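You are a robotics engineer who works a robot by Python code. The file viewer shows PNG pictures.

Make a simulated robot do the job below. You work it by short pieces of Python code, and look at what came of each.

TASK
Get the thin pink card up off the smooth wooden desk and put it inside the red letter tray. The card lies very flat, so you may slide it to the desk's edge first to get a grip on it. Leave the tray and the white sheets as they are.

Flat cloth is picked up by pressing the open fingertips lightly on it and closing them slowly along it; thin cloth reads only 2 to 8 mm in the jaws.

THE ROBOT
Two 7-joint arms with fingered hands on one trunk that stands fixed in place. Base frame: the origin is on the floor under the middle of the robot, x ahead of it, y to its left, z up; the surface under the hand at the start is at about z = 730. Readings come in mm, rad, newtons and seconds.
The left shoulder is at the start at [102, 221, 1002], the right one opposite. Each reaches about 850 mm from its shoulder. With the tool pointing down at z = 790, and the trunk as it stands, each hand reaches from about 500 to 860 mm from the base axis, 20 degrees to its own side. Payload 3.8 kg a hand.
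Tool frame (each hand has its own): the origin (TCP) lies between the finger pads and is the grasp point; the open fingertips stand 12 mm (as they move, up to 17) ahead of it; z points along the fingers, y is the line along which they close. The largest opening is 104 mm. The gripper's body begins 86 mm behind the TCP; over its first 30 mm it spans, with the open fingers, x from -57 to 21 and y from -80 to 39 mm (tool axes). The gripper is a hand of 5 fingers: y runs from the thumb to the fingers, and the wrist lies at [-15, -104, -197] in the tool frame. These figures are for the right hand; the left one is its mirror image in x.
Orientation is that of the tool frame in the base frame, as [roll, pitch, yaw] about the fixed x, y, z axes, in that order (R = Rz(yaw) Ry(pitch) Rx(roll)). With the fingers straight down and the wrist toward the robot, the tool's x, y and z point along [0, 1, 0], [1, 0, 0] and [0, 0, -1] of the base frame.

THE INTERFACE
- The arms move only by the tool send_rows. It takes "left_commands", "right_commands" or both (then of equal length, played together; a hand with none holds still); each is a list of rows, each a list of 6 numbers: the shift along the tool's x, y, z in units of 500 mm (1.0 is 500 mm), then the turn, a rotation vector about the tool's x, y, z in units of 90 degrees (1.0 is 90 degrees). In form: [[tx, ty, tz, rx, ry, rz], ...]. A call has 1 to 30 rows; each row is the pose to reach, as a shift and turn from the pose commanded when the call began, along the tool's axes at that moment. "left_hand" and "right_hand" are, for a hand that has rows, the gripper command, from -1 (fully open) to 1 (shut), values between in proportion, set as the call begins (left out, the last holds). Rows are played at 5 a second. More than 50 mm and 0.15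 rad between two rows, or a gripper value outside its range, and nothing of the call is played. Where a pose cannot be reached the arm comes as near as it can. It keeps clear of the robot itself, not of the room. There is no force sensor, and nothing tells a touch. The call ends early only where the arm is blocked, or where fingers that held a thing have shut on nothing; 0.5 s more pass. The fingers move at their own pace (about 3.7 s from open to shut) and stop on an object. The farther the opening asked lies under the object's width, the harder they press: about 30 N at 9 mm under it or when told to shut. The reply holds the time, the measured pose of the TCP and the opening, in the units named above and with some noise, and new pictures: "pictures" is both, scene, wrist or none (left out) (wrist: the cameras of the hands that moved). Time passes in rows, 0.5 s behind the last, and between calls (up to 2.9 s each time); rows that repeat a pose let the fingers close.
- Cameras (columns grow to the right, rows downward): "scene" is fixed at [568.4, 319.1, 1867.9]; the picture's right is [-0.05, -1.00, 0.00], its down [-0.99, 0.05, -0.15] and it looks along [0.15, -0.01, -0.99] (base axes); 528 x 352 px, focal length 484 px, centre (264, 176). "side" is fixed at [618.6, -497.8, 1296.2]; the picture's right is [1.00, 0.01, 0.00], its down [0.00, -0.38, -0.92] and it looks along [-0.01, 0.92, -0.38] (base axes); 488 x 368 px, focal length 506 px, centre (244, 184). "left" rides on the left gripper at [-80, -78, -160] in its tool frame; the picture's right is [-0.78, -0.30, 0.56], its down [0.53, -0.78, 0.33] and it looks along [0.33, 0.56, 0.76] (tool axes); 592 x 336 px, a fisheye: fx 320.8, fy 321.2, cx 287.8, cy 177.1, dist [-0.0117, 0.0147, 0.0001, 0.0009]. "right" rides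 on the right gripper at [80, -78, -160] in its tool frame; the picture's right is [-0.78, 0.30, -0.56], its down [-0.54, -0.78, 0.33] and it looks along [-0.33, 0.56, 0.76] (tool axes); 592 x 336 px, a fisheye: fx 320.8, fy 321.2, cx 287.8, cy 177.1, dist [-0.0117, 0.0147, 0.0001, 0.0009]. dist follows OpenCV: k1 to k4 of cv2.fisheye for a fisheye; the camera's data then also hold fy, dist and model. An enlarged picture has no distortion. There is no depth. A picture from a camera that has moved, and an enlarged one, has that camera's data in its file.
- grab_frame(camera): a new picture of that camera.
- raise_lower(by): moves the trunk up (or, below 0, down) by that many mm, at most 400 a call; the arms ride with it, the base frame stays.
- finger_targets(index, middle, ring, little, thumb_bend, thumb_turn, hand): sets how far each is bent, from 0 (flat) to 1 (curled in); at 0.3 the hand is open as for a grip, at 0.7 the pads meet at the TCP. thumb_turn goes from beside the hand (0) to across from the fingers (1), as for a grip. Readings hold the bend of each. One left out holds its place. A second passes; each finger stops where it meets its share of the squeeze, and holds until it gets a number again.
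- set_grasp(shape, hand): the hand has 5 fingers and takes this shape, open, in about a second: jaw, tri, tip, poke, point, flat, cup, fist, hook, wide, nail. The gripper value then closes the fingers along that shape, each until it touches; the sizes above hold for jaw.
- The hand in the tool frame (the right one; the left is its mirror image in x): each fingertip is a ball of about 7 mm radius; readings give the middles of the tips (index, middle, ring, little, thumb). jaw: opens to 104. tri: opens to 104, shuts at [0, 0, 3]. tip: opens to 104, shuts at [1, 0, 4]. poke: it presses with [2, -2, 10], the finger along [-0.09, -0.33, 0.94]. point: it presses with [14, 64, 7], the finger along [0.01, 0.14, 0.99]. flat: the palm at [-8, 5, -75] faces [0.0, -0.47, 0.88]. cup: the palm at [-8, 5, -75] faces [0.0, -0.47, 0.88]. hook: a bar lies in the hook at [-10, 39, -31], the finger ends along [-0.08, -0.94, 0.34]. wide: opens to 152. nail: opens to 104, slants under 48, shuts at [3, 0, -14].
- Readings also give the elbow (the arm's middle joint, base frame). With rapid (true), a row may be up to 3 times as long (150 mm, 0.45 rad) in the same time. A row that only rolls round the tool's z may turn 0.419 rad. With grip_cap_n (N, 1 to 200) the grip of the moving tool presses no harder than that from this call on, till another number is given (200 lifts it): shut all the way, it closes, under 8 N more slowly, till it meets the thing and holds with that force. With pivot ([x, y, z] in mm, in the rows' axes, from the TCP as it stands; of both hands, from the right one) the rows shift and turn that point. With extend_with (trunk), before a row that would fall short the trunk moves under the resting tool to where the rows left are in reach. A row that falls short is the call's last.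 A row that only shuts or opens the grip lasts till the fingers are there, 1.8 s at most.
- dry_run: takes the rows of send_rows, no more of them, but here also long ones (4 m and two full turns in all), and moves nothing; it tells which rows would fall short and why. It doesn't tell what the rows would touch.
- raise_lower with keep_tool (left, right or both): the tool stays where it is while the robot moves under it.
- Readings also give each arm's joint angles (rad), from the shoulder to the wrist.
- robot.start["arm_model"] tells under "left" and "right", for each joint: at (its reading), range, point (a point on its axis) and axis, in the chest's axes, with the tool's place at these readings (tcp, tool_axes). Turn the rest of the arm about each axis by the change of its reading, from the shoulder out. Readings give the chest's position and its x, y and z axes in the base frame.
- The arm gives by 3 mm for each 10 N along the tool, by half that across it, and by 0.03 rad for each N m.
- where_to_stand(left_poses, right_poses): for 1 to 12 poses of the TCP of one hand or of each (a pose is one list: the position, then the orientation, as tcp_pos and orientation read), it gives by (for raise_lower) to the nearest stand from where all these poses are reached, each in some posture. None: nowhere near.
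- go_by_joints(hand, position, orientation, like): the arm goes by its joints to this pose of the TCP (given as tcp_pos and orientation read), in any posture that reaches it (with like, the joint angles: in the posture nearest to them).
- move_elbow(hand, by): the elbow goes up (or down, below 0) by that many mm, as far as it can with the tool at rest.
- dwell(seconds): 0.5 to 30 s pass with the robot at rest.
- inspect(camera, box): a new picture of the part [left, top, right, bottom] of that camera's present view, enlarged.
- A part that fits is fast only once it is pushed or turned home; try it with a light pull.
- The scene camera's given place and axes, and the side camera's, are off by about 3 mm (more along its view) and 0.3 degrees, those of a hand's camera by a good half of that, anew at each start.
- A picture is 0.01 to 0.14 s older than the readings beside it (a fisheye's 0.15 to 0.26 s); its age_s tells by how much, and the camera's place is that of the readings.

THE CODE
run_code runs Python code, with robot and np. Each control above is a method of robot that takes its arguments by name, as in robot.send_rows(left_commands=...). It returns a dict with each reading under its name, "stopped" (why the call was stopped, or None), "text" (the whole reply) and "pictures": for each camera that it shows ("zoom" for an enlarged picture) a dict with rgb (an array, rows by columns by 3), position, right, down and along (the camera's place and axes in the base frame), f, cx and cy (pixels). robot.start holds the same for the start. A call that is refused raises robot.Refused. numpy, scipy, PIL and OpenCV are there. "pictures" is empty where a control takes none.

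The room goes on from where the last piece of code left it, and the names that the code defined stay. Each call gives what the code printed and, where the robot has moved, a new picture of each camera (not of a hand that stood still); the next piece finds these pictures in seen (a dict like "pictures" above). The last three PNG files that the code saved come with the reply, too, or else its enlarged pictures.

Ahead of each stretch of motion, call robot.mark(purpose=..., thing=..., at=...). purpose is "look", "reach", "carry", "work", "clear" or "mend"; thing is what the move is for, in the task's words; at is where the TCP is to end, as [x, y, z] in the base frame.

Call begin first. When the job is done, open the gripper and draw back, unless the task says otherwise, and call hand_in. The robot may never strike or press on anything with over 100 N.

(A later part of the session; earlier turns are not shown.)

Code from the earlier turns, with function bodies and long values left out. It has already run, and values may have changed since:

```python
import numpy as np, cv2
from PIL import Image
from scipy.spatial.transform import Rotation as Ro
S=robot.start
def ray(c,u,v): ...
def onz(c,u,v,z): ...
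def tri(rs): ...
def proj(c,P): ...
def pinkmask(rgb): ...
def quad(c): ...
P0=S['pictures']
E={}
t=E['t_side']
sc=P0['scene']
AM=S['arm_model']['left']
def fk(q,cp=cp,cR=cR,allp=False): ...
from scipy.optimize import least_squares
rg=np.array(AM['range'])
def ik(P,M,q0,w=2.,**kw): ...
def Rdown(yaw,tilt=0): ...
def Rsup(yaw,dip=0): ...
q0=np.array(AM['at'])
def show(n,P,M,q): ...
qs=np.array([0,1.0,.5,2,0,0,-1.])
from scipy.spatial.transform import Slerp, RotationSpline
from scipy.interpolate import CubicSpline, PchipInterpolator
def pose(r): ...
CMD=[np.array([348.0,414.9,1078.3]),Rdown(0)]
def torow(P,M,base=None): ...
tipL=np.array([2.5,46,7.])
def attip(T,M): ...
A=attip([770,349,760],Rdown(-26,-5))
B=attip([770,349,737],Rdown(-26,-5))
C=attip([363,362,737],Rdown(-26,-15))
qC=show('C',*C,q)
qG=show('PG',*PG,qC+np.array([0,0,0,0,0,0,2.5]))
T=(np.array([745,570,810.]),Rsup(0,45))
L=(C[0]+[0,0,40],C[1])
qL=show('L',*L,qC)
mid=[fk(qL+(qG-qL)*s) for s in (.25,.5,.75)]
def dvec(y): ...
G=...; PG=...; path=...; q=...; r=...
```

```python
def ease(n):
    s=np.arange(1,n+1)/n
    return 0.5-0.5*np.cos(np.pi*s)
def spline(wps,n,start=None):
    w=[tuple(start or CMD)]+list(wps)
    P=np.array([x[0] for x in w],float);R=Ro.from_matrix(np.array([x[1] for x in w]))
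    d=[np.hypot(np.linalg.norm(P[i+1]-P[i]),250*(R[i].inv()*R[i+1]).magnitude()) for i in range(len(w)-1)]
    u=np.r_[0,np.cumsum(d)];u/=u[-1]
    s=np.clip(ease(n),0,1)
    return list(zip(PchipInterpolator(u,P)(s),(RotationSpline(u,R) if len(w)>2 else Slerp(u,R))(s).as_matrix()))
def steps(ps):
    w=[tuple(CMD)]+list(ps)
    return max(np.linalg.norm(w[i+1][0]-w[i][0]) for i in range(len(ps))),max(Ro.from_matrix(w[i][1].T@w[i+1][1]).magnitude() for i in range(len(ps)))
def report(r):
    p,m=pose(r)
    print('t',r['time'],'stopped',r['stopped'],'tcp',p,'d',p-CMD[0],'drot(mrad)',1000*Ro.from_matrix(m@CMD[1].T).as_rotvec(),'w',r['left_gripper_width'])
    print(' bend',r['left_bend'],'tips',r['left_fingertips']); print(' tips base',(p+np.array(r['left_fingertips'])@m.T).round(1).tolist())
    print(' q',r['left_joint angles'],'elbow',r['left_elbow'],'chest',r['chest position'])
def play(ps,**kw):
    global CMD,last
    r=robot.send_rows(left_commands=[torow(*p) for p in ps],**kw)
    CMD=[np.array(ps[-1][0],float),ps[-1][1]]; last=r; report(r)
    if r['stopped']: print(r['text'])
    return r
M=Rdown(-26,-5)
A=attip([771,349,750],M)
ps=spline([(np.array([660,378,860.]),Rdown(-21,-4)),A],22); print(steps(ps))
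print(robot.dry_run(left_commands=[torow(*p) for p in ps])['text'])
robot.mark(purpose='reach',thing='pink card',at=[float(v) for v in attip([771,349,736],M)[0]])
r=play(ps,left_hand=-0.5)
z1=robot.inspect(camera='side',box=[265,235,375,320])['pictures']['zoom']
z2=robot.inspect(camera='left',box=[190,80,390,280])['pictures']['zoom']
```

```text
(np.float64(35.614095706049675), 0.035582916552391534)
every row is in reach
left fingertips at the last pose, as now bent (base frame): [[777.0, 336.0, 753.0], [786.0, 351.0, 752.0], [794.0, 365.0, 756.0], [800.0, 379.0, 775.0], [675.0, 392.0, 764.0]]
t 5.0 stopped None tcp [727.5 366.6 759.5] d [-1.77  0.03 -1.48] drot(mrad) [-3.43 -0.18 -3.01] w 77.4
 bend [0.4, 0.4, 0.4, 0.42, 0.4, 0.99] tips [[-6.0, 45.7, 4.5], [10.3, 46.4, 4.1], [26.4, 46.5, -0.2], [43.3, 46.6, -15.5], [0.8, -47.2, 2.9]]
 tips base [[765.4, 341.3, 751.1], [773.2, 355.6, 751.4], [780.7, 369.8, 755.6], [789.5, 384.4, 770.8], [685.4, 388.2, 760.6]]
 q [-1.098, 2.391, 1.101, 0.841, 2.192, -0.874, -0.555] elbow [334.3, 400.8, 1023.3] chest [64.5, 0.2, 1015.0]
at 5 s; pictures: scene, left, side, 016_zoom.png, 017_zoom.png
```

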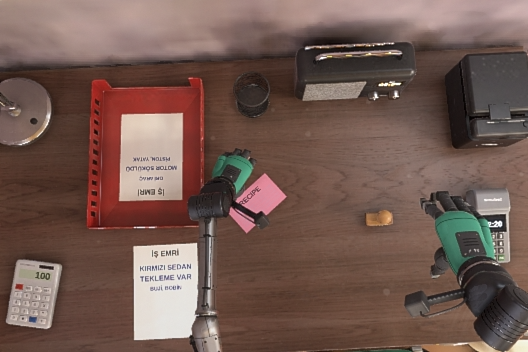

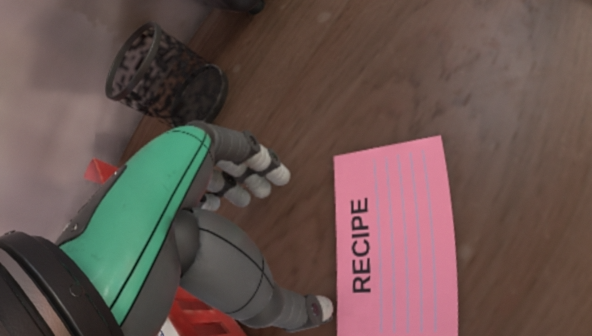

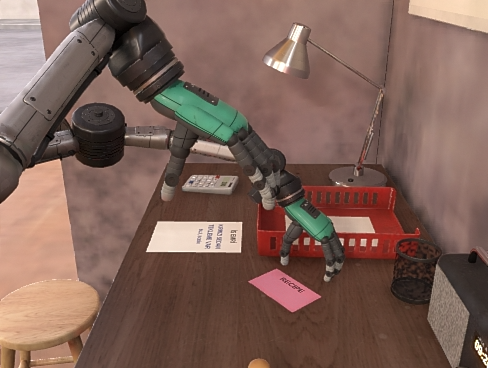

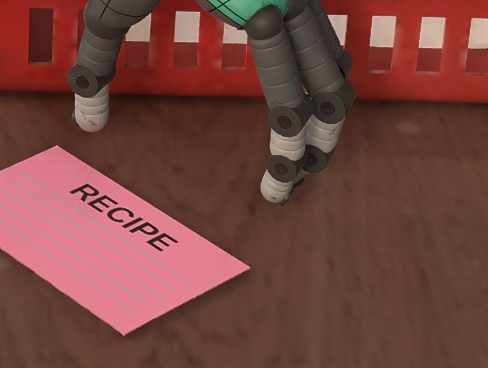

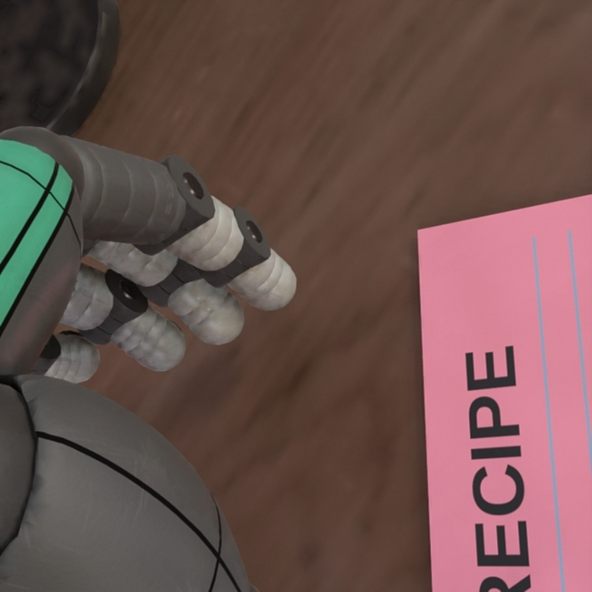

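```python
def cardfrom(c,z=730.3):
    q=quad(c); P=np.array([onz(c,*p,z) for p in q]); m=P.mean(0)
    o=np.argsort(np.arctan2(P[:,1]-m[1],P[:,0]-m[0])); return P[o],m,q[o]
zs=robot.inspect(camera='side',box=[235,245,345,325])['pictures']['zoom']
Ps,m,qs_=cardfrom(zs); print(Ps,m)
zc=robot.inspect(camera='scene',box=[205,155,315,245])['pictures']['zoom']
print(cardfrom(zc)[0])
zl=robot.inspect(camera='left',box=[290,100,500,310])['pictures']['zoom']
Pl,_,ql=cardfrom(zl); print(Pl,ql)
```

```text
[[696.42 259.65 730.3 ]
 [755.12 307.48 730.3 ]
 [675.28 405.99 730.3 ]
 [616.18 357.82 730.3 ]] [685.75 332.73 730.3 ]
[[651.62 309.47 730.3 ]
 [692.78 259.06 730.3 ]
 [752.39 307.61 730.3 ]
 [688.49 382.33 730.3 ]]
[[700.52 257.31 730.3 ]
 [702.49 285.42 730.3 ]
 [675.04 396.43 730.3 ]
 [638.77 332.22 730.3 ]] [[361.17  90.23]
 [294.22 174.22]
 [144.23 572.38]
 [426.34 473.06]]
at 5 s; pictures: 019_zoom.png, 020_zoom.png, 021_zoom.png
```

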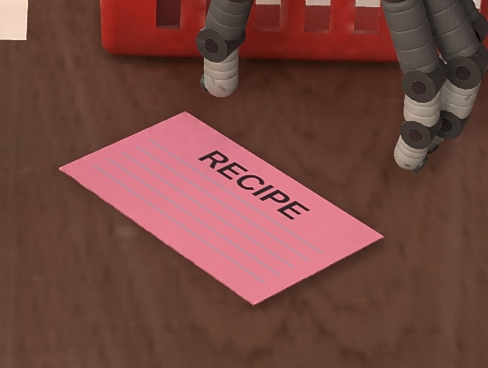

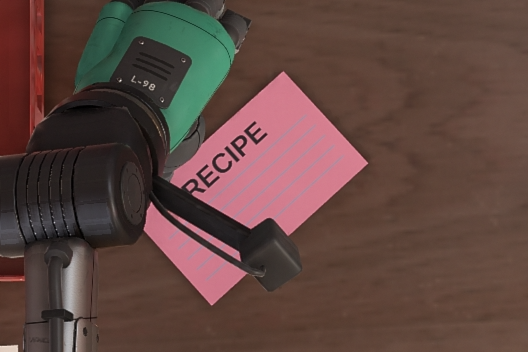

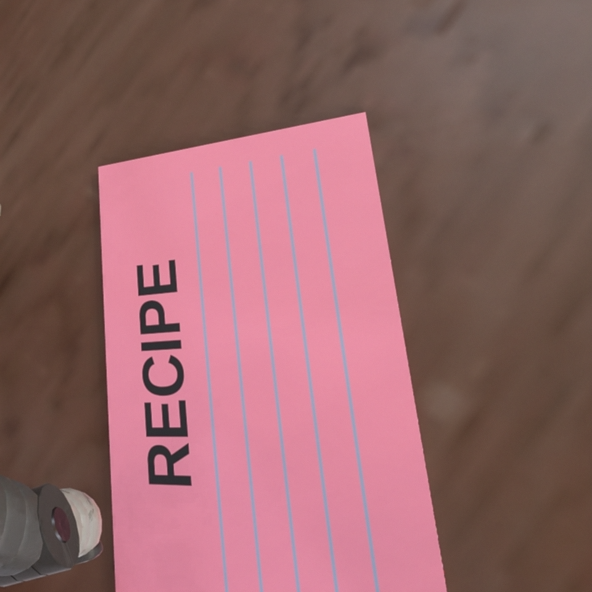

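```python
for z in (728,730,732):
    a,b=onz(zl,98,166,z),onz(zl,366,112,z); print(z,a,b,np.linalg.norm(a-b))
print(cardfrom(robot.inspect(camera='side',box=[235,245,345,325])['pictures']['zoom'])[1])
tipL=np.array([2.2,46,4.3])
M=Rdown(-28,-5)
B=attip([692,334,736.8],M)
robot.mark(purpose='reach',thing='pink card',at=[float(v) for v in B[0]])
ps=spline([attip([706,336,752],M),attip([693,334,745],M),B],11); print(steps(ps))
r=play(ps)
z1=robot.inspect(camera='side',box=[235,235,345,320])['pictures']['zoom']
z2=robot.inspect(camera='left',box=[220,125,330,235])['pictures']['zoom']
```

```text
728 [757.61 311.07 728.  ] [696.84 261.49 728.  ] 78.43017711218178
730 [756.41 311.19 730.  ] [696.24 262.11 730.  ] 77.64665885931272
732 [755.2  311.31 732.  ] [695.64 262.72 732.  ] 76.86314060644382
[685.74 332.73 730.3 ]
(np.float64(12.186991371866108), 0.007749728699876516)
t 7.5 stopped None tcp [650.3 353.2 747.9] d [-0.54 -0.2   2.81] drot(mrad) [-0.07 -8.65  0.88] w 77.0
 bend [0.4, 0.4, 0.4, 0.42, 0.4, 0.99] tips [[-6.0, 45.7, 4.5], [10.3, 46.4, 4.1], [26.4, 46.5, -0.2], [43.3, 46.6, -15.5], [0.8, -47.2, 2.9]]
 tips base [[687.4, 326.7, 739.8], [695.7, 340.8, 740.2], [703.6, 354.8, 744.5], [712.7, 369.1, 759.8], [608.9, 376.1, 748.8]]
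 q [-0.871, 2.112, 0.894, 1.391, 2.011, -0.714, -0.335] elbow [267.8, 461.0, 1046.0] chest [64.6, -0.1, 1012.8]
at 8 s; pictures: scene, left, side, 022_zoom.png, 024_zoom.png, 025_zoom.png
```

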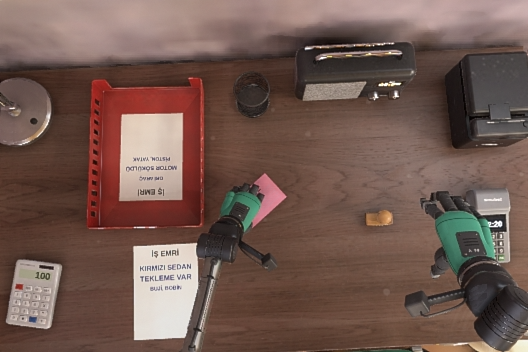

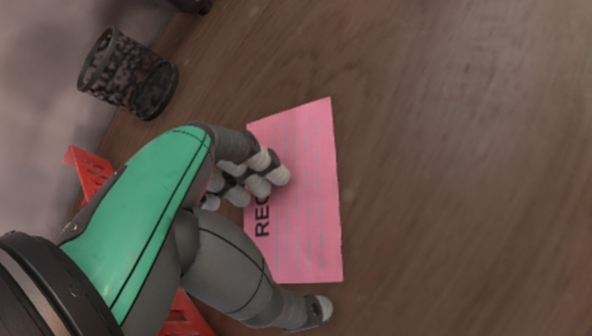

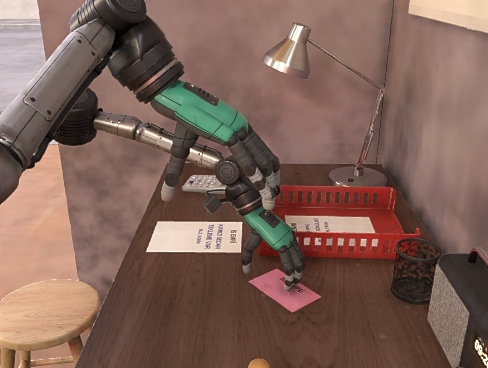

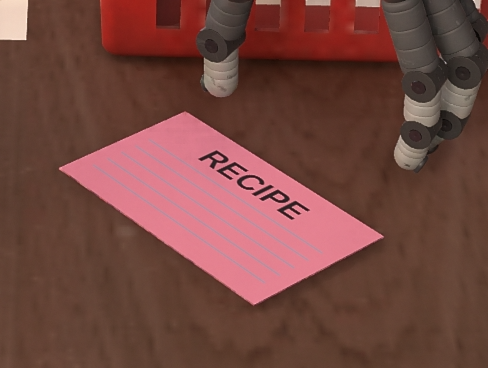

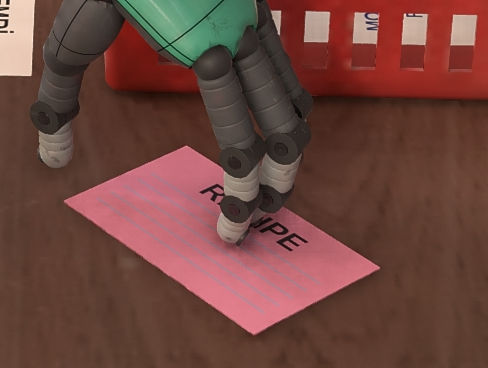

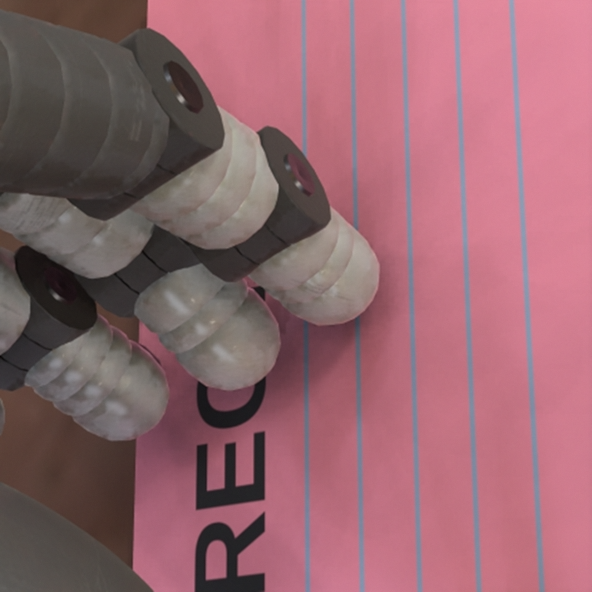

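```python
T0=np.array([692,334,737.2]);T1=np.array([367,364,737.8])
ps=[attip(T0+(T1-T0)*s,Rdown(-28,-5-8*s)) for s in ease(26)]
print(steps(ps))
d=robot.dry_run(left_commands=[torow(*p) for p in ps])['text'];print(d)
if d.startswith('every'):
    robot.mark(purpose='work',thing='pink card',at=[float(v) for v in ps[-1][0]])
    r=play(ps)
    zs=robot.inspect(camera='side',box=[60,225,180,315])['pictures']['zoom']
    zl=robot.inspect(camera='left',box=[190,80,410,300])['pictures']['zoom']
    print(cardfrom(zs))
```

```text
(np.float64(19.5875205879113), 0.008415047759516094)
every row is in reach
left fingertips at the last pose, as now bent (base frame): [[362.0, 357.0, 738.0], [370.0, 372.0, 738.0], [379.0, 385.0, 742.0], [390.0, 398.0, 757.0], [285.0, 405.0, 760.0]]
t 13.2 stopped None tcp [327.5 381.5 752.7] d [ 0.25 -1.15  0.36] drot(mrad) [-6.02 -2.8  -1.09] w 77.3
 bend [0.4, 0.4, 0.4, 0.42, 0.4, 0.99] tips [[-6.0, 45.7, 4.5], [10.3, 46.4, 4.1], [26.4, 46.5, -0.2], [43.3, 46.6, -15.5], [0.8, -47.2, 2.9]]
 tips base [[363.1, 355.6, 738.3], [371.5, 369.7, 738.5], [380.0, 383.4, 742.6], [391.0, 396.7, 757.4], [286.7, 404.2, 760.2]]
 q [-0.684, 0.85, 1.084, 2.429, 1.422, -1.403, -0.291] elbow [-36.6, 457.2, 897.6] chest [64.5, -0.6, 1015.8]
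Traceback (most recent call last):
  File "code10", line 11, in <module>
    print(cardfrom(zs))
          ~~~~~~~~^^^^
  File "code8", line 3, in cardfrom
    q=quad(c); P=np.array([onz(c,*p,z) for p in q]); m=P.mean(0)
  File "code2", line 32, in quad
    k=max(cs,key=cv2.contourArea)
ValueError: max() iterable argument is empty
at 13 s; pictures: scene, left, side, 029_zoom.png, 030_zoom.png
```

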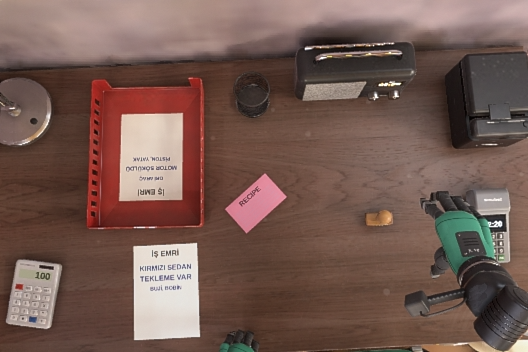

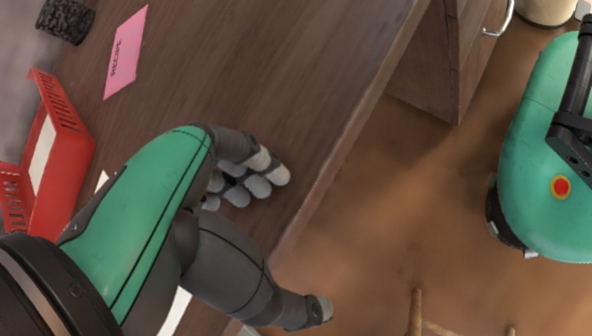

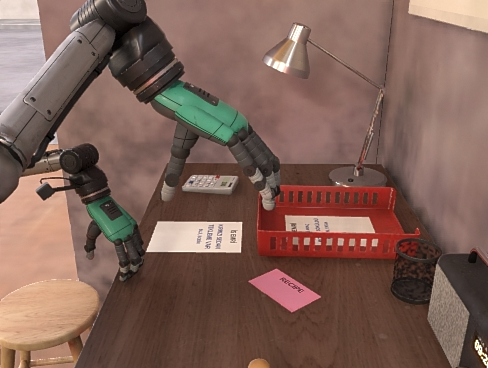

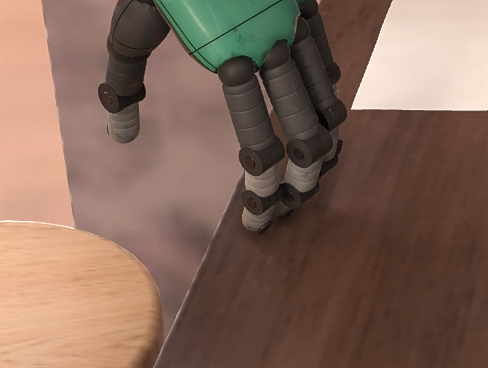

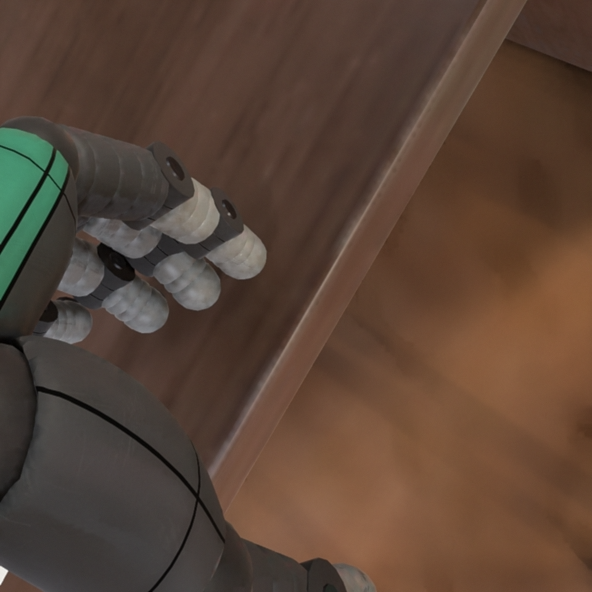

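```python
zl_edge=zl; zs_edge=zs
zs=robot.inspect(camera='side',box=[235,245,345,325])['pictures']['zoom']
print(cardfrom(zs)[:2])
p,m=pose(last); tips=p+np.array(last['left_fingertips'])@m.T
a=robot.inspect(camera='side',box=[75,235,155,295])['pictures']['zoom']
b=robot.inspect(camera='left',box=[220,130,320,230])['pictures']['zoom']
c=robot.inspect(camera='left',box=[70,0,180,110])['pictures']['zoom']
print('left far',cardfrom(c)[:2])
def draw(c,pts,name,r=7,k=2):
    im=cv2.resize(c['rgb'],None,fx=k,fy=k,interpolation=cv2.INTER_CUBIC)
    for P in pts:
        u=proj(c,P); rr=r*c['f']/((np.array(P)-c['position'])@c['along'])
        cv2.circle(im,tuple(int(round((v+.5)*k-.5)) for v in u),int(round(rr*k)),(0,255,255),1)
    Image.fromarray(im).save(name)
draw(a,tips,'a.png');draw(b,tips,'b.png')
rf=robot.grab_frame(camera='right')['pictures']['right']; print('right sees tip at',proj(rf,tips[0]))
print('edge by left',[onz(zl_edge,u,v,z) for z in (727,730) for u,v in [(213,468),(345,243),(482,5)]])
draw(z1,[[687.4, 326.7, 739.8], [695.7, 340.8, 740.2],[608.9, 376.1, 748.8]],'c.png')
rr=[robot.grab_frame(camera='left') for _ in range(3)]
print(rr[0].keys()); print([x['pictures']['left']['position'] for x in rr])
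print(z2['position'],z2['along'])
```

```text
(array([[695.77, 259.45, 730.3 ],
       [754.84, 307.07, 730.3 ],
       [675.04, 405.79, 730.3 ],
       [616.01, 358.02, 730.3 ]]), array([685.42, 332.59, 730.3 ]))
left far (array([[699.6 , 262.81, 730.3 ],
       [759.28, 311.8 , 730.3 ],
       [677.95, 411.34, 730.3 ],
       [618.24, 362.23, 730.3 ]]), array([688.77, 337.04, 730.3 ]))
right sees tip at [-79.58 283.92]
edge by left [array([344.3 , 417.07, 727.  ]), array([344.27, 341.69, 727.  ]), array([344.9 , 268.32, 727.  ]), array([342.94, 415.78, 730.  ]), array([342.91, 341.54, 730.  ]), array([343.53, 269.28, 730.  ])]
dict_keys(['stopped', 'text', 'taken', 'pictures'])
[array([254. , 331.6, 926.3]), array([254. , 331.6, 926.3]), array([254. , 331.6, 926.3])]
[556.5 311.  915.2] [ 0.59  0.07 -0.8 ]
at 13 s; pictures: a.png, b.png, c.png
```

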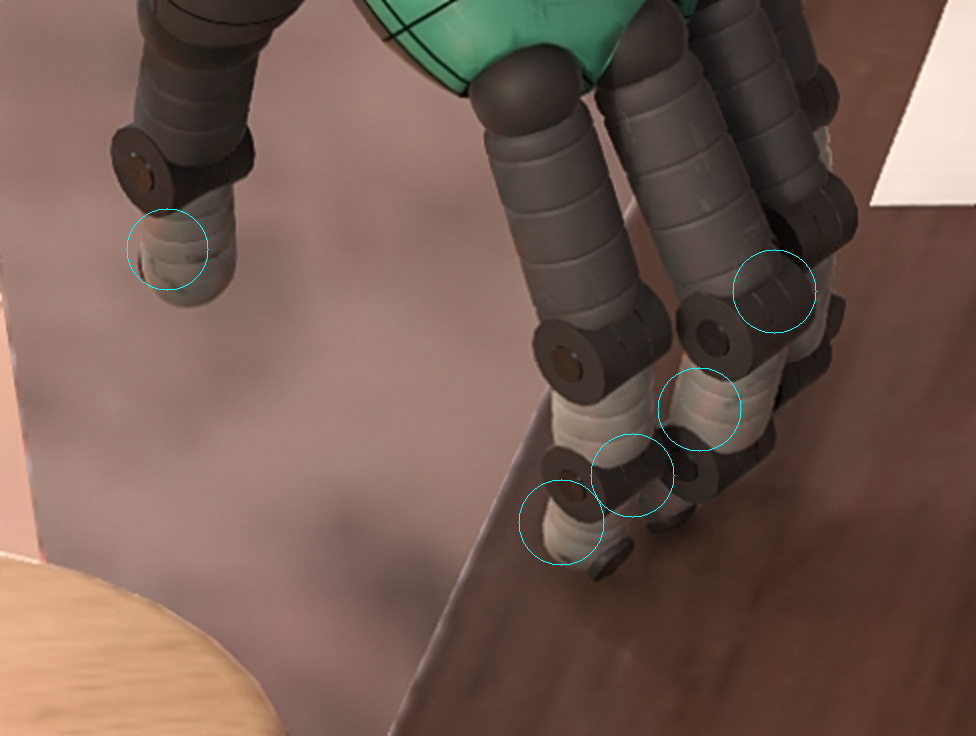

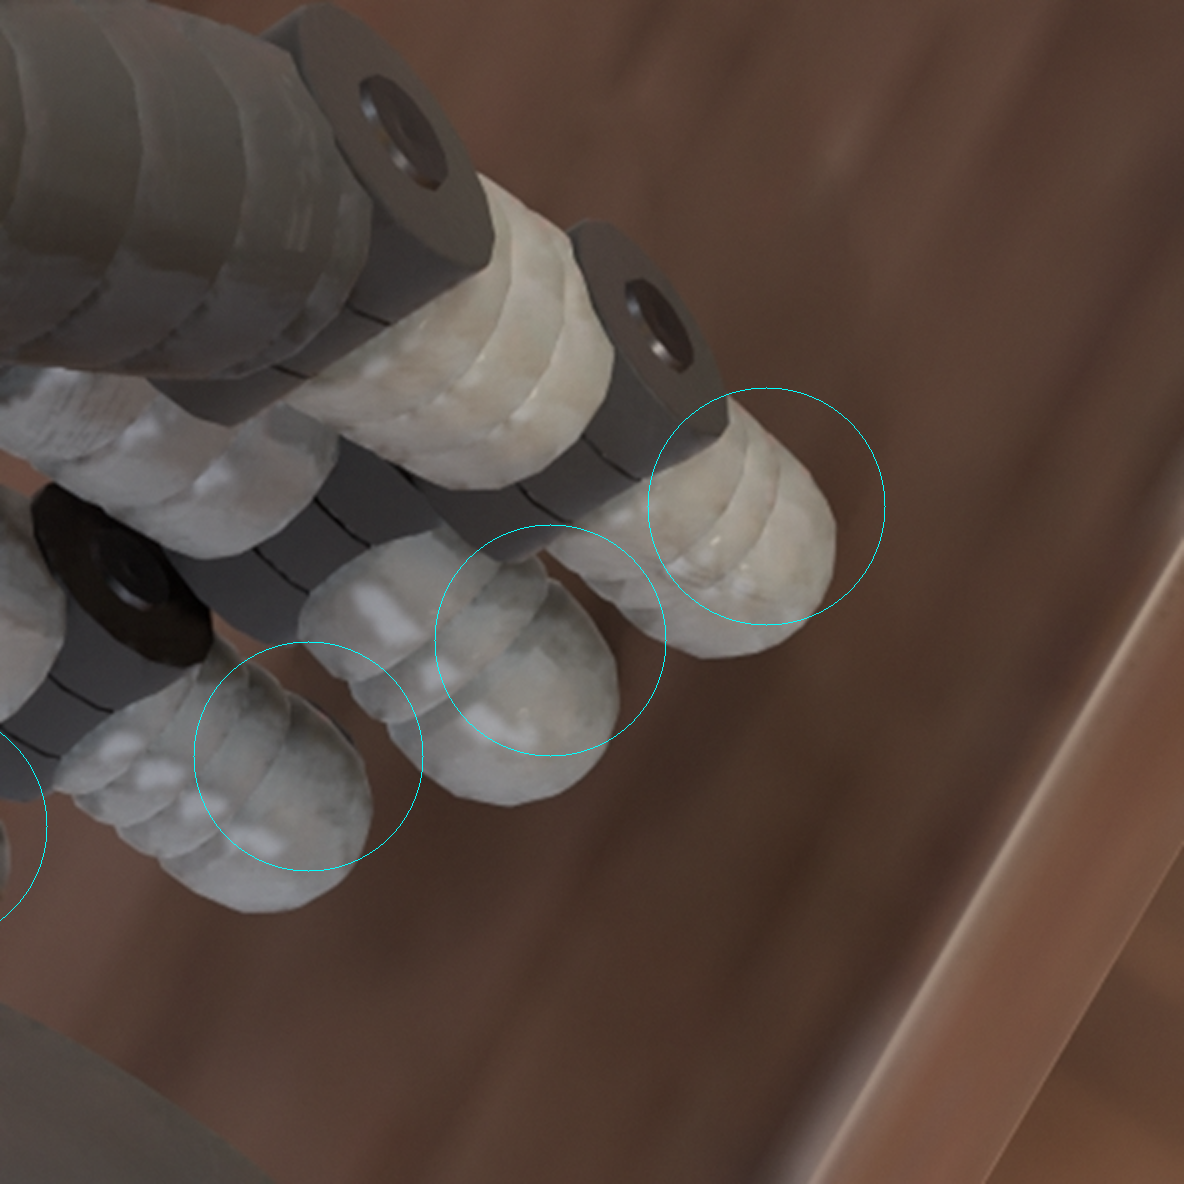

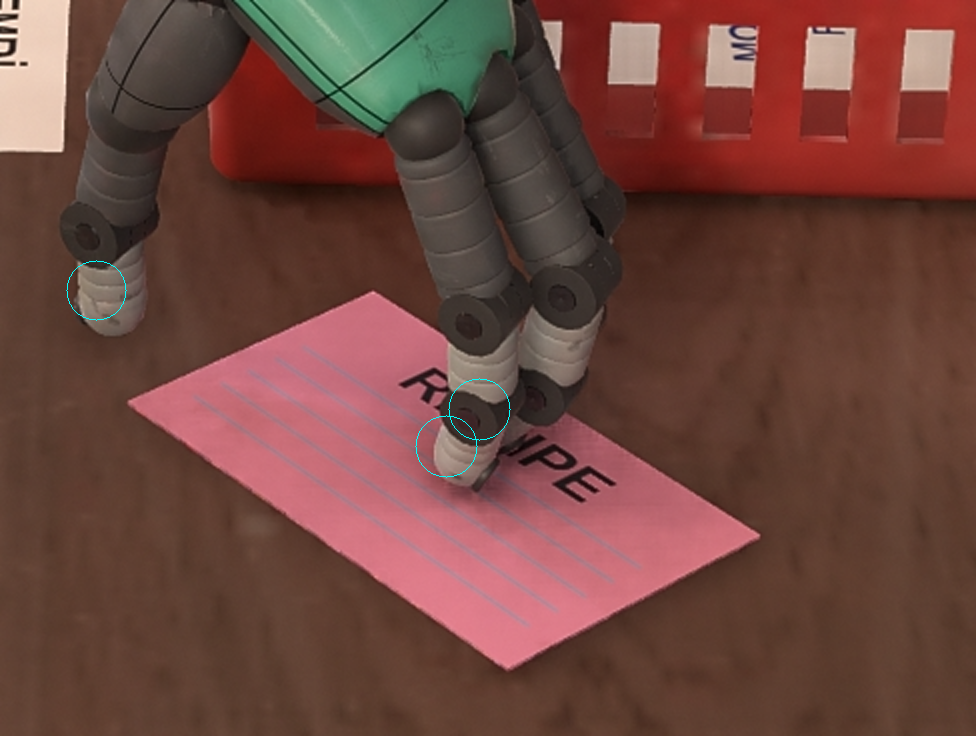

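```python
M=Rdown(-25,-8)
Pt=np.array([690,335,0.])-M@np.array([3,104,-20.]); Pt[2]=768
print(Pt)
ps=spline([(np.array([345,383,775.]),Rdown(-28,-12)),(np.array([470,380,785.]),Rdown(-26,-10)),(Pt,M)],14); print(steps(ps))
robot.mark(purpose='mend',thing='pink card',at=[float(v) for v in Pt])
r=play(ps)
last=robot.set_grasp(shape='flat',hand='left'); report(last)
z1=robot.inspect(camera='side',box=[205,205,345,320])['pictures']['zoom']
```

```text
[592.87 376.98 768.  ]
(np.float64(33.367638539472956), 0.012029147883502976)
t 16.4 stopped None tcp [592.2 376.4 768.8] d [-0.67 -0.58  0.8 ] drot(mrad) [ 4.82  3.23 -0.46] w 77.2
 bend [0.4, 0.4, 0.4, 0.42, 0.4, 0.99] tips [[-6.0, 45.7, 4.5], [10.3, 46.4, 4.1], [26.4, 46.5, -0.2], [43.3, 46.6, -15.5], [0.8, -47.2, 2.9]]
 tips base [[630.1, 352.1, 757.7], [637.6, 366.6, 758.1], [645.1, 380.9, 762.4], [654.3, 395.2, 777.6], [549.8, 397.1, 772.7]]
 q [-0.705, 1.913, 0.845, 1.607, 1.826, -0.853, -0.18] elbow [212.6, 488.2, 1048.0] chest [64.7, -0.6, 1015.3]
t 17.3 stopped None tcp [592.2 376.3 768.6] d [-0.67 -0.68  0.6 ] drot(mrad) [ 3.97  1.42 -0.46] w 96.2
 bend [0.01, 0.01, 0.04, 0.08, 0.73, 0.23] tips [[-12.7, 95.0, -22.9], [11.0, 104.2, -17.6], [31.3, 93.7, -20.3], [53.9, 72.0, -32.4], [-46.2, 53.4, -45.3]]
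 tips base [[675.0, 323.6, 777.7], [692.6, 341.6, 771.2], [692.1, 364.2, 775.5], [683.7, 393.0, 790.6], [626.3, 309.3, 805.7]]
 q [-0.705, 1.913, 0.845, 1.609, 1.826, -0.852, -0.18] elbow [212.6, 488.2, 1048.0] chest [64.5, -0.5, 1014.0]
at 17 s; pictures: scene, left, side, 042_zoom.png
```

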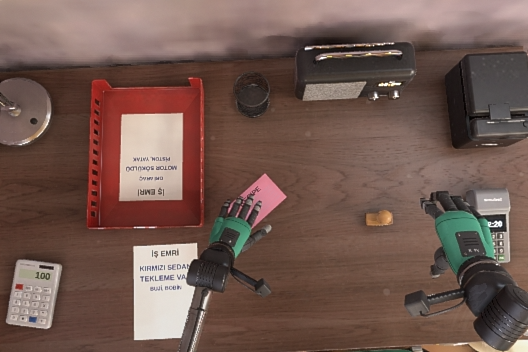

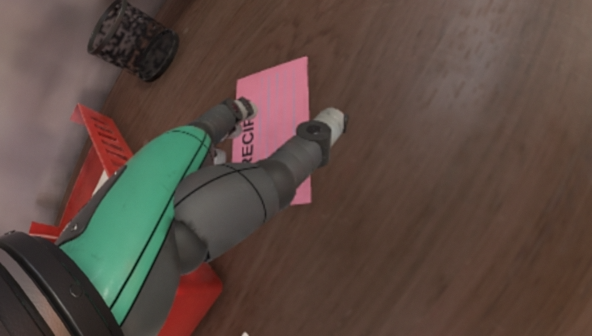

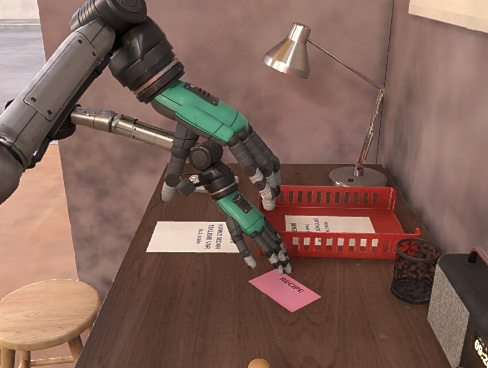

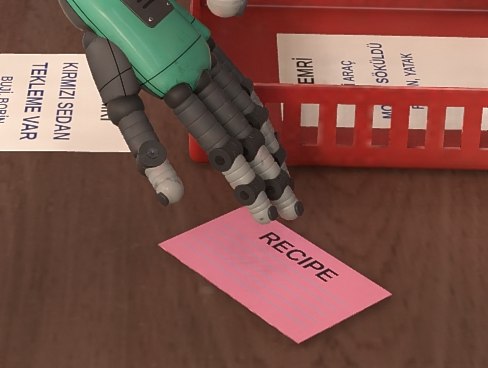

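```python
ft=np.array(last['left_fingertips']); tipL=(ft[1]+ft[2])/2
from scipy.optimize import brentq
def Rflat(yaw,tilt):
    f=lambda a:Ro.from_rotvec(dvec(yaw)*a).as_matrix()@Rdown(yaw,tilt)
    a=brentq(lambda a:(f(a)@(ft[1]-ft[2]))[2],-.5,.5); return f(a)
M=Rflat(-24,-3); print(ft@M.T-M@tipL)
B=attip([691,336,733.5],M)
robot.mark(purpose='reach',thing='pink card',at=[float(v) for v in B[0]])
ps=spline([attip([691,337,746],M),B],9); print(steps(ps))
r=play(ps)
z1=robot.inspect(camera='side',box=[235,235,345,320])['pictures']['zoom']
```

```text
[[-16.74 -28.42   9.44]
 [  0.54 -11.49  -0.  ]
 [ -0.54  11.49  -0.  ]
 [ -9.84  42.34   9.49]
 [-65.5  -38.68  38.97]]
(np.float64(8.821547643176281), 0.04525900247275641)
t 19.6 stopped None tcp [589.7 355.4 724.6] d [-0.75 -0.13  1.33] drot(mrad) [-3.14 -5.91 -3.85] w 96.2
 bend [0.01, 0.0, 0.0, 0.0, 0.32, 0.0] tips [[-12.6, 96.0, -24.7], [10.1, 107.7, -20.9], [31.6, 97.5, -24.0], [54.4, 75.0, -36.0], [-40.7, 56.3, -47.5]]
 tips base [[674.3, 307.1, 746.6], [693.8, 322.2, 738.8], [693.6, 346.2, 738.9], [683.7, 377.6, 748.1], [629.3, 301.2, 775.4]]
 q [-0.857, 1.892, 0.864, 1.58, 2.047, -0.681, -0.319] elbow [215.7, 490.8, 1027.1] chest [64.2, -0.5, 1014.1]
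at 20 s; pictures: scene, left, side, 045_zoom.png
```

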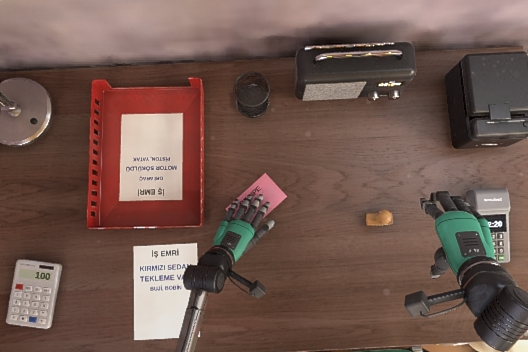

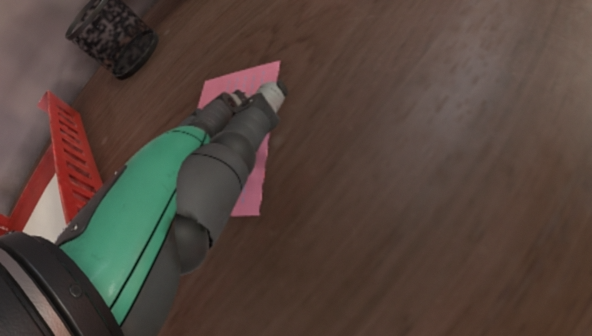

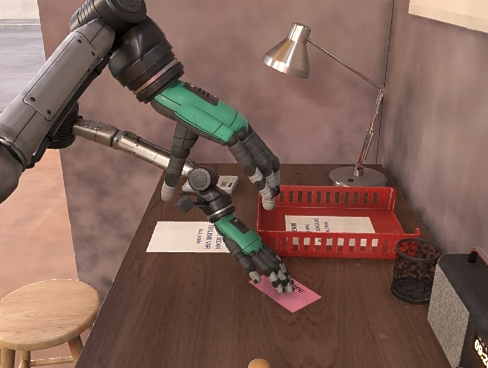

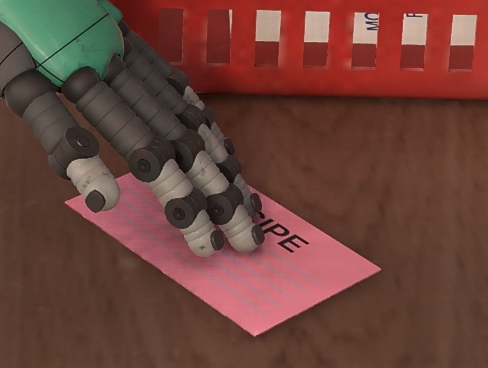

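```python
ft=np.array(last['left_fingertips']); tipL=(ft[1]+ft[2])/2
print(CMD[0]+CMD[1]@tipL)
tg=CMD[0]+[0,0,-4.5]
robot.mark(purpose='work',thing='pink card',at=[float(v) for v in tg])
r=play(spline([(tg,CMD[1])],2))
z1b=robot.inspect(camera='side',box=[235,235,345,320])['pictures']['zoom']
def shift(a,b,box):
    x0,y0,x1,y1=box
    A_=cv2.cvtColor(a['rgb'],cv2.COLOR_RGB2GRAY).astype(np.float32);B_=cv2.cvtColor(b['rgb'],cv2.COLOR_RGB2GRAY).astype(np.float32)
    W=np.array([[1,0,x0],[0,1,y0]],np.float32)
    cc,W=cv2.findTransformECC(A_[y0:y1,x0:x1],B_,W,cv2.MOTION_TRANSLATION)
    return W[:,2]-[x0,y0],cc
print('px shift: back',shift(z1,z1b,(50,40,130,110)),'middle tip',shift(z1,z1b,(232,222,264,250)),'mm/px',1010/z1['f'])
```

```text
[694.59 334.65 736.81]
t 20.5 stopped None tcp [591.2 354.8 721.4] d [ 0.75 -0.73  2.63] drot(mrad) [ -8.81 -18.52  -3.63] w 96.2
 bend [0.01, 0.0, 0.0, 0.0, 0.7, 0.0] tips [[-12.6, 96.0, -24.7], [10.1, 107.7, -20.9], [32.5, 97.6, -25.1], [54.4, 75.0, -36.0], [-39.8, 57.0, -46.9]]
 tips base [[675.6, 306.6, 744.8], [695.1, 321.7, 737.1], [695.5, 346.6, 738.0], [684.9, 377.1, 746.0], [631.1, 301.4, 772.2]]
 q [-0.866, 1.89, 0.866, 1.58, 2.054, -0.661, -0.332] elbow [214.7, 493.3, 1023.5] chest [63.1, 0.8, 1013.9]
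px shift: back (array([-0.87,  3.7 ]), 0.9936240844656551) middle tip (array([1.16, 0.79]), 0.9904139514730397) mm/px 0.4614611413167634
at 20 s; pictures: scene, side, 048_zoom.png
```

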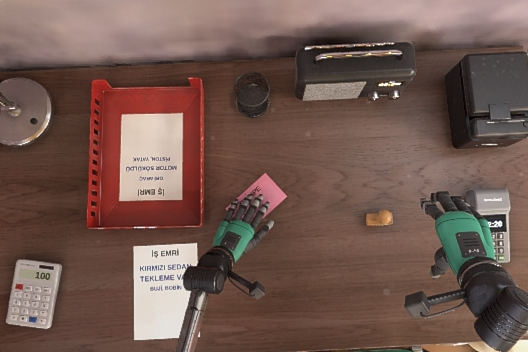

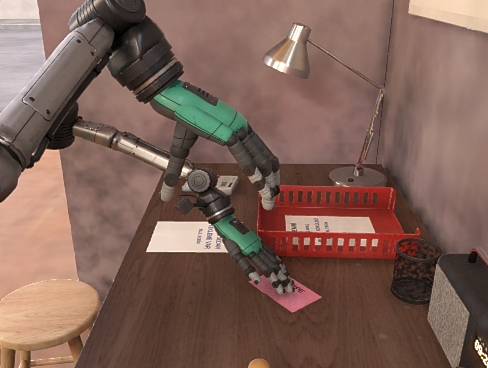

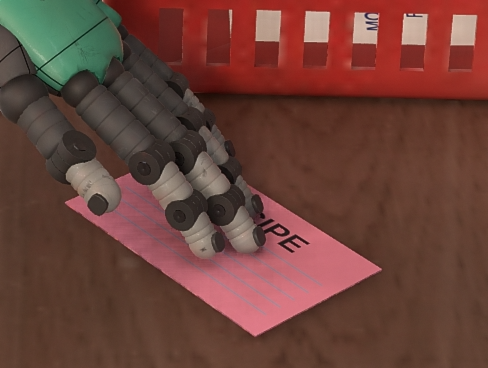

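```python
T0=CMD[0]+CMD[1]@tipL; M=CMD[1]
T1=T0+[-45,4,0]
robot.mark(purpose='work',thing='pink card',at=[float(v) for v in attip(T1,M)[0]])
r=play([attip(T0+(T1-T0)*s,M) for s in ease(6)])
z1=robot.inspect(camera='side',box=[215,235,325,320])['pictures']['zoom']
def extremes(c,z=730.3):
    v,u=np.nonzero(cv2.morphologyEx(pinkmask(c['rgb']),cv2.MORPH_OPEN,np.ones((2,2),np.uint8)))
    P=np.array([onz(c,a,b,z) for a,b in cv2.convexHull(np.c_[u,v].astype(np.int32))[:,0]])
    return [P[P[:,0].argmin()],P[P[:,1].argmin()],P[P[:,0].argmax()],P[P[:,1].argmax()]]
print(extremes(z1b));print(extremes(z1))
```

```text
t 22.2 stopped None tcp [546.4 359.3 722.9] d [ 0.95 -0.23  4.13] drot(mrad) [ -6.76 -23.78  -1.05] w 96.2
 bend [0.01, 0.0, 0.0, 0.0, 0.7, 0.0] tips [[-12.6, 96.0, -24.7], [11.4, 105.1, -18.7], [32.3, 97.1, -23.0], [54.4, 75.0, -36.0], [-39.8, 57.0, -46.9]]
 tips base [[630.8, 311.3, 746.6], [648.3, 328.4, 736.7], [649.9, 351.1, 738.0], [639.9, 381.8, 748.0], [586.2, 305.9, 773.8]]
 q [-0.768, 1.714, 0.817, 1.758, 1.894, -0.698, -0.253] elbow [165.9, 506.6, 1010.9] chest [63.5, 0.6, 1013.8]
[array([618.45, 355.89, 730.3 ]), array([696.9 , 258.83, 730.3 ]), array([754.73, 306.28, 730.3 ]), array([647.47, 379.6 , 730.3 ])]
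[array([577.51, 361.11, 730.3 ]), array([651.21, 262.32, 730.3 ]), array([710.45, 307.95, 730.3 ]), array([652.94, 383.95, 730.3 ])]
at 22 s; pictures: scene, left, side, 051_zoom.png
```

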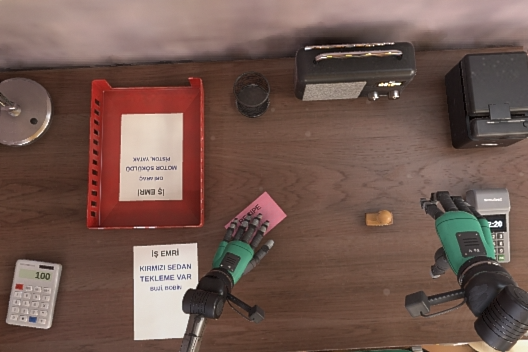

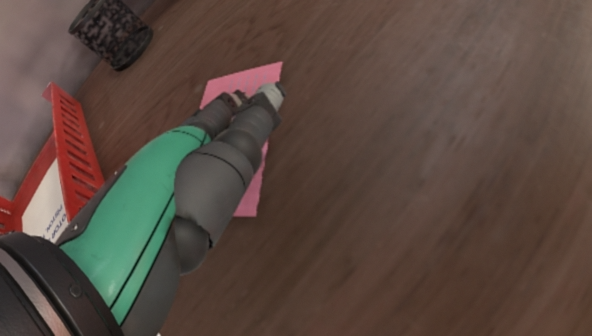

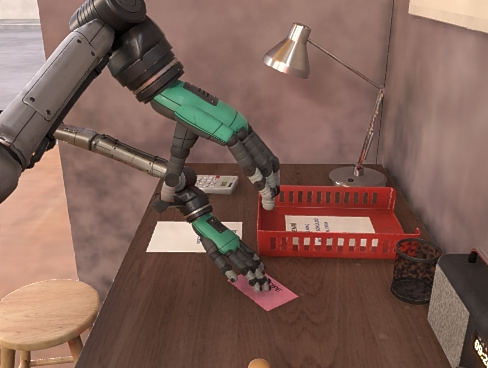

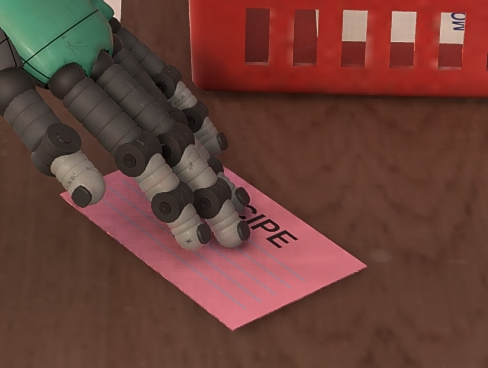

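```python
T0=CMD[0]+CMD[1]@tipL; M=CMD[1]
T1=T0+[-281,22,0]
ps=[attip(T0+(T1-T0)*s,M) for s in ease(22)]
d=robot.dry_run(left_commands=[torow(*p) for p in ps])['text'];print(d)
if d.startswith('every'):
    robot.mark(purpose='work',thing='pink card',at=[float(v) for v in ps[-1][0]])
    r=play(ps)
    z1=robot.inspect(camera='side',box=[55,230,165,315])['pictures']['zoom']
    z2=robot.inspect(camera='left',box=[150,40,350,240])['pictures']['zoom']
    print(extremes(z1))
```

```text
every row is in reach
left fingertips at the last pose, as now bent (base frame): [[349.0, 334.0, 741.0], [366.0, 350.0, 731.0], [367.0, 374.0, 732.0], [358.0, 405.0, 742.0], [304.0, 328.0, 769.0]]
t 27.1 stopped None tcp [265.5 380.8 721.9] d [ 1.05 -0.73  3.13] drot(mrad) [ -7.98 -26.48  -0.58] w 96.2
 bend [0.01, 0.0, 0.0, 0.0, 0.7, 0.0] tips [[-12.6, 96.0, -24.7], [10.2, 106.2, -19.0], [32.4, 98.8, -23.9], [54.6, 75.4, -35.8], [-39.8, 57.0, -46.9]]
 tips base [[349.8, 332.9, 745.9], [367.9, 348.4, 736.5], [370.6, 372.1, 738.1], [359.3, 403.4, 747.0], [305.2, 327.4, 773.0]]
 q [-0.852, 0.469, 1.131, 2.431, 1.634, -1.244, -0.616] elbow [-121.8, 375.4, 895.1] chest [63.5, 0.6, 1014.0]
[array([298.59, 388.62, 730.3 ]), array([369.49, 285.04, 730.3 ]), array([430.92, 327.68, 730.3 ]), array([365.82, 422.71, 730.3 ])]
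at 27 s; pictures: scene, left, side, 055_zoom.png, 056_zoom.png
```

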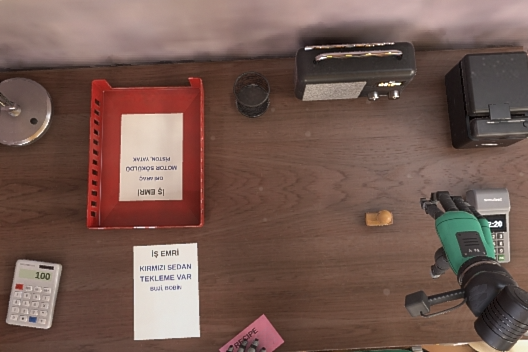

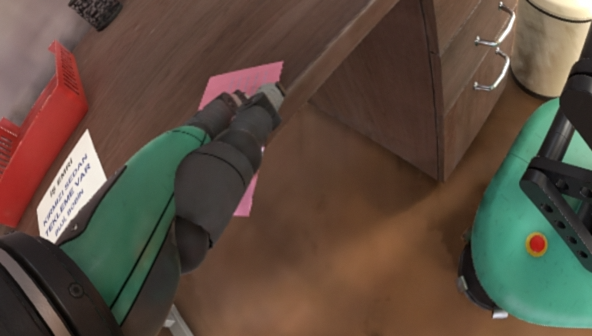

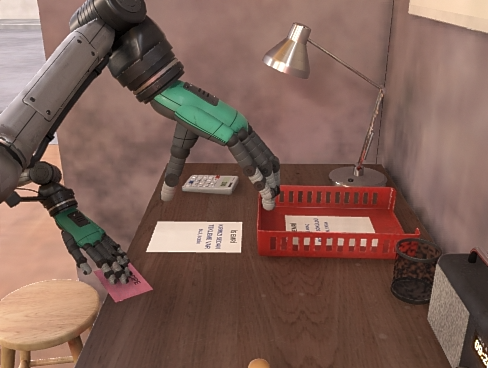

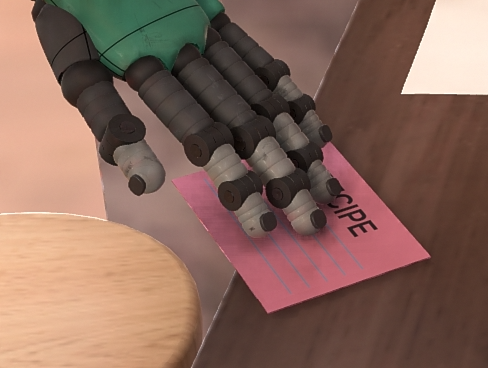

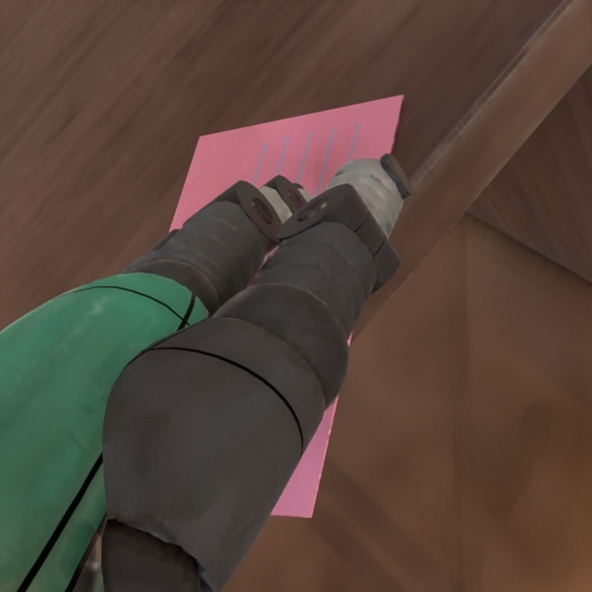

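```python
c=rr[0]['pictures']['left']
f1,f2=onz(c,417,291,0),onz(c,511,326,0); print(f1,f2,np.linalg.norm(f1-f2))
for z in (420,450,480,520,560): 
    s=onz(P0['side'],40,310,z); print(z,s,np.linalg.norm((s-f1)[:2]),np.linalg.norm((s-f2)[:2]))
T0=CMD[0]+CMD[1]@tipL; M=CMD[1]
gy=-35
G=(np.array([317,381,731.5]),Rdown(gy,87)); PG=(G[0]-50*dvec(gy),G[1])
pre=[attip(T0+v,M) for v in ([-2.5,0,0],[-5,0,0],[-5,0,3],[-5,0,9])]
st=pre[-1]
ps=pre+spline([(st[0]+[0,4,10],Rdown(-27,10)),(np.array([268,398,735.]),Rdown(-32,50)),PG],22,start=st); print(steps(ps))
print(robot.dry_run(left_commands=[torow(*p) for p in ps+[G,(G[0]+[0,0,60],G[1])]])['text'])
for p,m in ps[::2]: print((p+ft@m.T)[[0,1,3,4]].round().tolist())
```

```text
[227.73 522.7    0.  ] [-67.07 457.87   0.  ] 301.84440067133403
420 [ 27.94 675.47 420.  ] 251.49944115557122 237.43733072834607
450 [ 48.17 635.3  450.  ] 211.94424430586463 211.56518880001482
480 [ 68.39 595.13 480.  ] 175.02624795240743 192.84346809177688
520 [ 95.35 541.56 520.  ] 133.71180384068234 182.71980715670034
560 [122.32 488.   560.  ] 110.97469444515175 191.77155674378173
(np.float64(6.0), 0.12413299969207954)
every row is in reach
left fingertips at the last pose, as now bent (base frame): [[293.0, 383.0, 889.0], [311.0, 397.0, 899.0], [319.0, 418.0, 891.0], [321.0, 445.0, 870.0], [257.0, 374.0, 851.0]]
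[[347.0, 333.0, 740.0], [366.0, 349.0, 732.0], [356.0, 404.0, 742.0], [302.0, 327.0, 769.0]]
[[344.0, 333.0, 743.0], [364.0, 349.0, 735.0], [353.0, 404.0, 745.0], [300.0, 327.0, 772.0]]
[[344.0, 333.0, 750.0], [364.0, 349.0, 742.0], [353.0, 404.0, 752.0], [299.0, 327.0, 779.0]]
[[342.0, 333.0, 758.0], [362.0, 348.0, 752.0], [352.0, 404.0, 761.0], [295.0, 327.0, 784.0]]
[[338.0, 333.0, 772.0], [358.0, 348.0, 768.0], [348.0, 403.0, 778.0], [288.0, 327.0, 791.0]]
[[330.0, 334.0, 786.0], [351.0, 349.0, 786.0], [340.0, 404.0, 793.0], [278.0, 330.0, 797.0]]
[[320.0, 341.0, 801.0], [342.0, 355.0, 804.0], [332.0, 411.0, 805.0], [266.0, 338.0, 803.0]]
[[308.0, 353.0, 816.0], [329.0, 367.0, 821.0], [322.0, 423.0, 813.0], [255.0, 352.0, 808.0]]
[[293.0, 369.0, 827.0], [314.0, 383.0, 834.0], [311.0, 437.0, 816.0], [243.0, 368.0, 808.0]]
[[279.0, 384.0, 831.0], [298.0, 398.0, 840.0], [300.0, 450.0, 816.0], [232.0, 381.0, 805.0]]
[[267.0, 396.0, 832.0], [285.0, 411.0, 842.0], [291.0, 461.0, 814.0], [224.0, 391.0, 799.0]]
[[258.0, 405.0, 830.0], [275.0, 421.0, 841.0], [285.0, 468.0, 811.0], [219.0, 398.0, 794.0]]
[[253.0, 410.0, 829.0], [270.0, 426.0, 840.0], [281.0, 472.0, 809.0], [217.0, 401.0, 791.0]]
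at 27 s; pictures: scene, side
```

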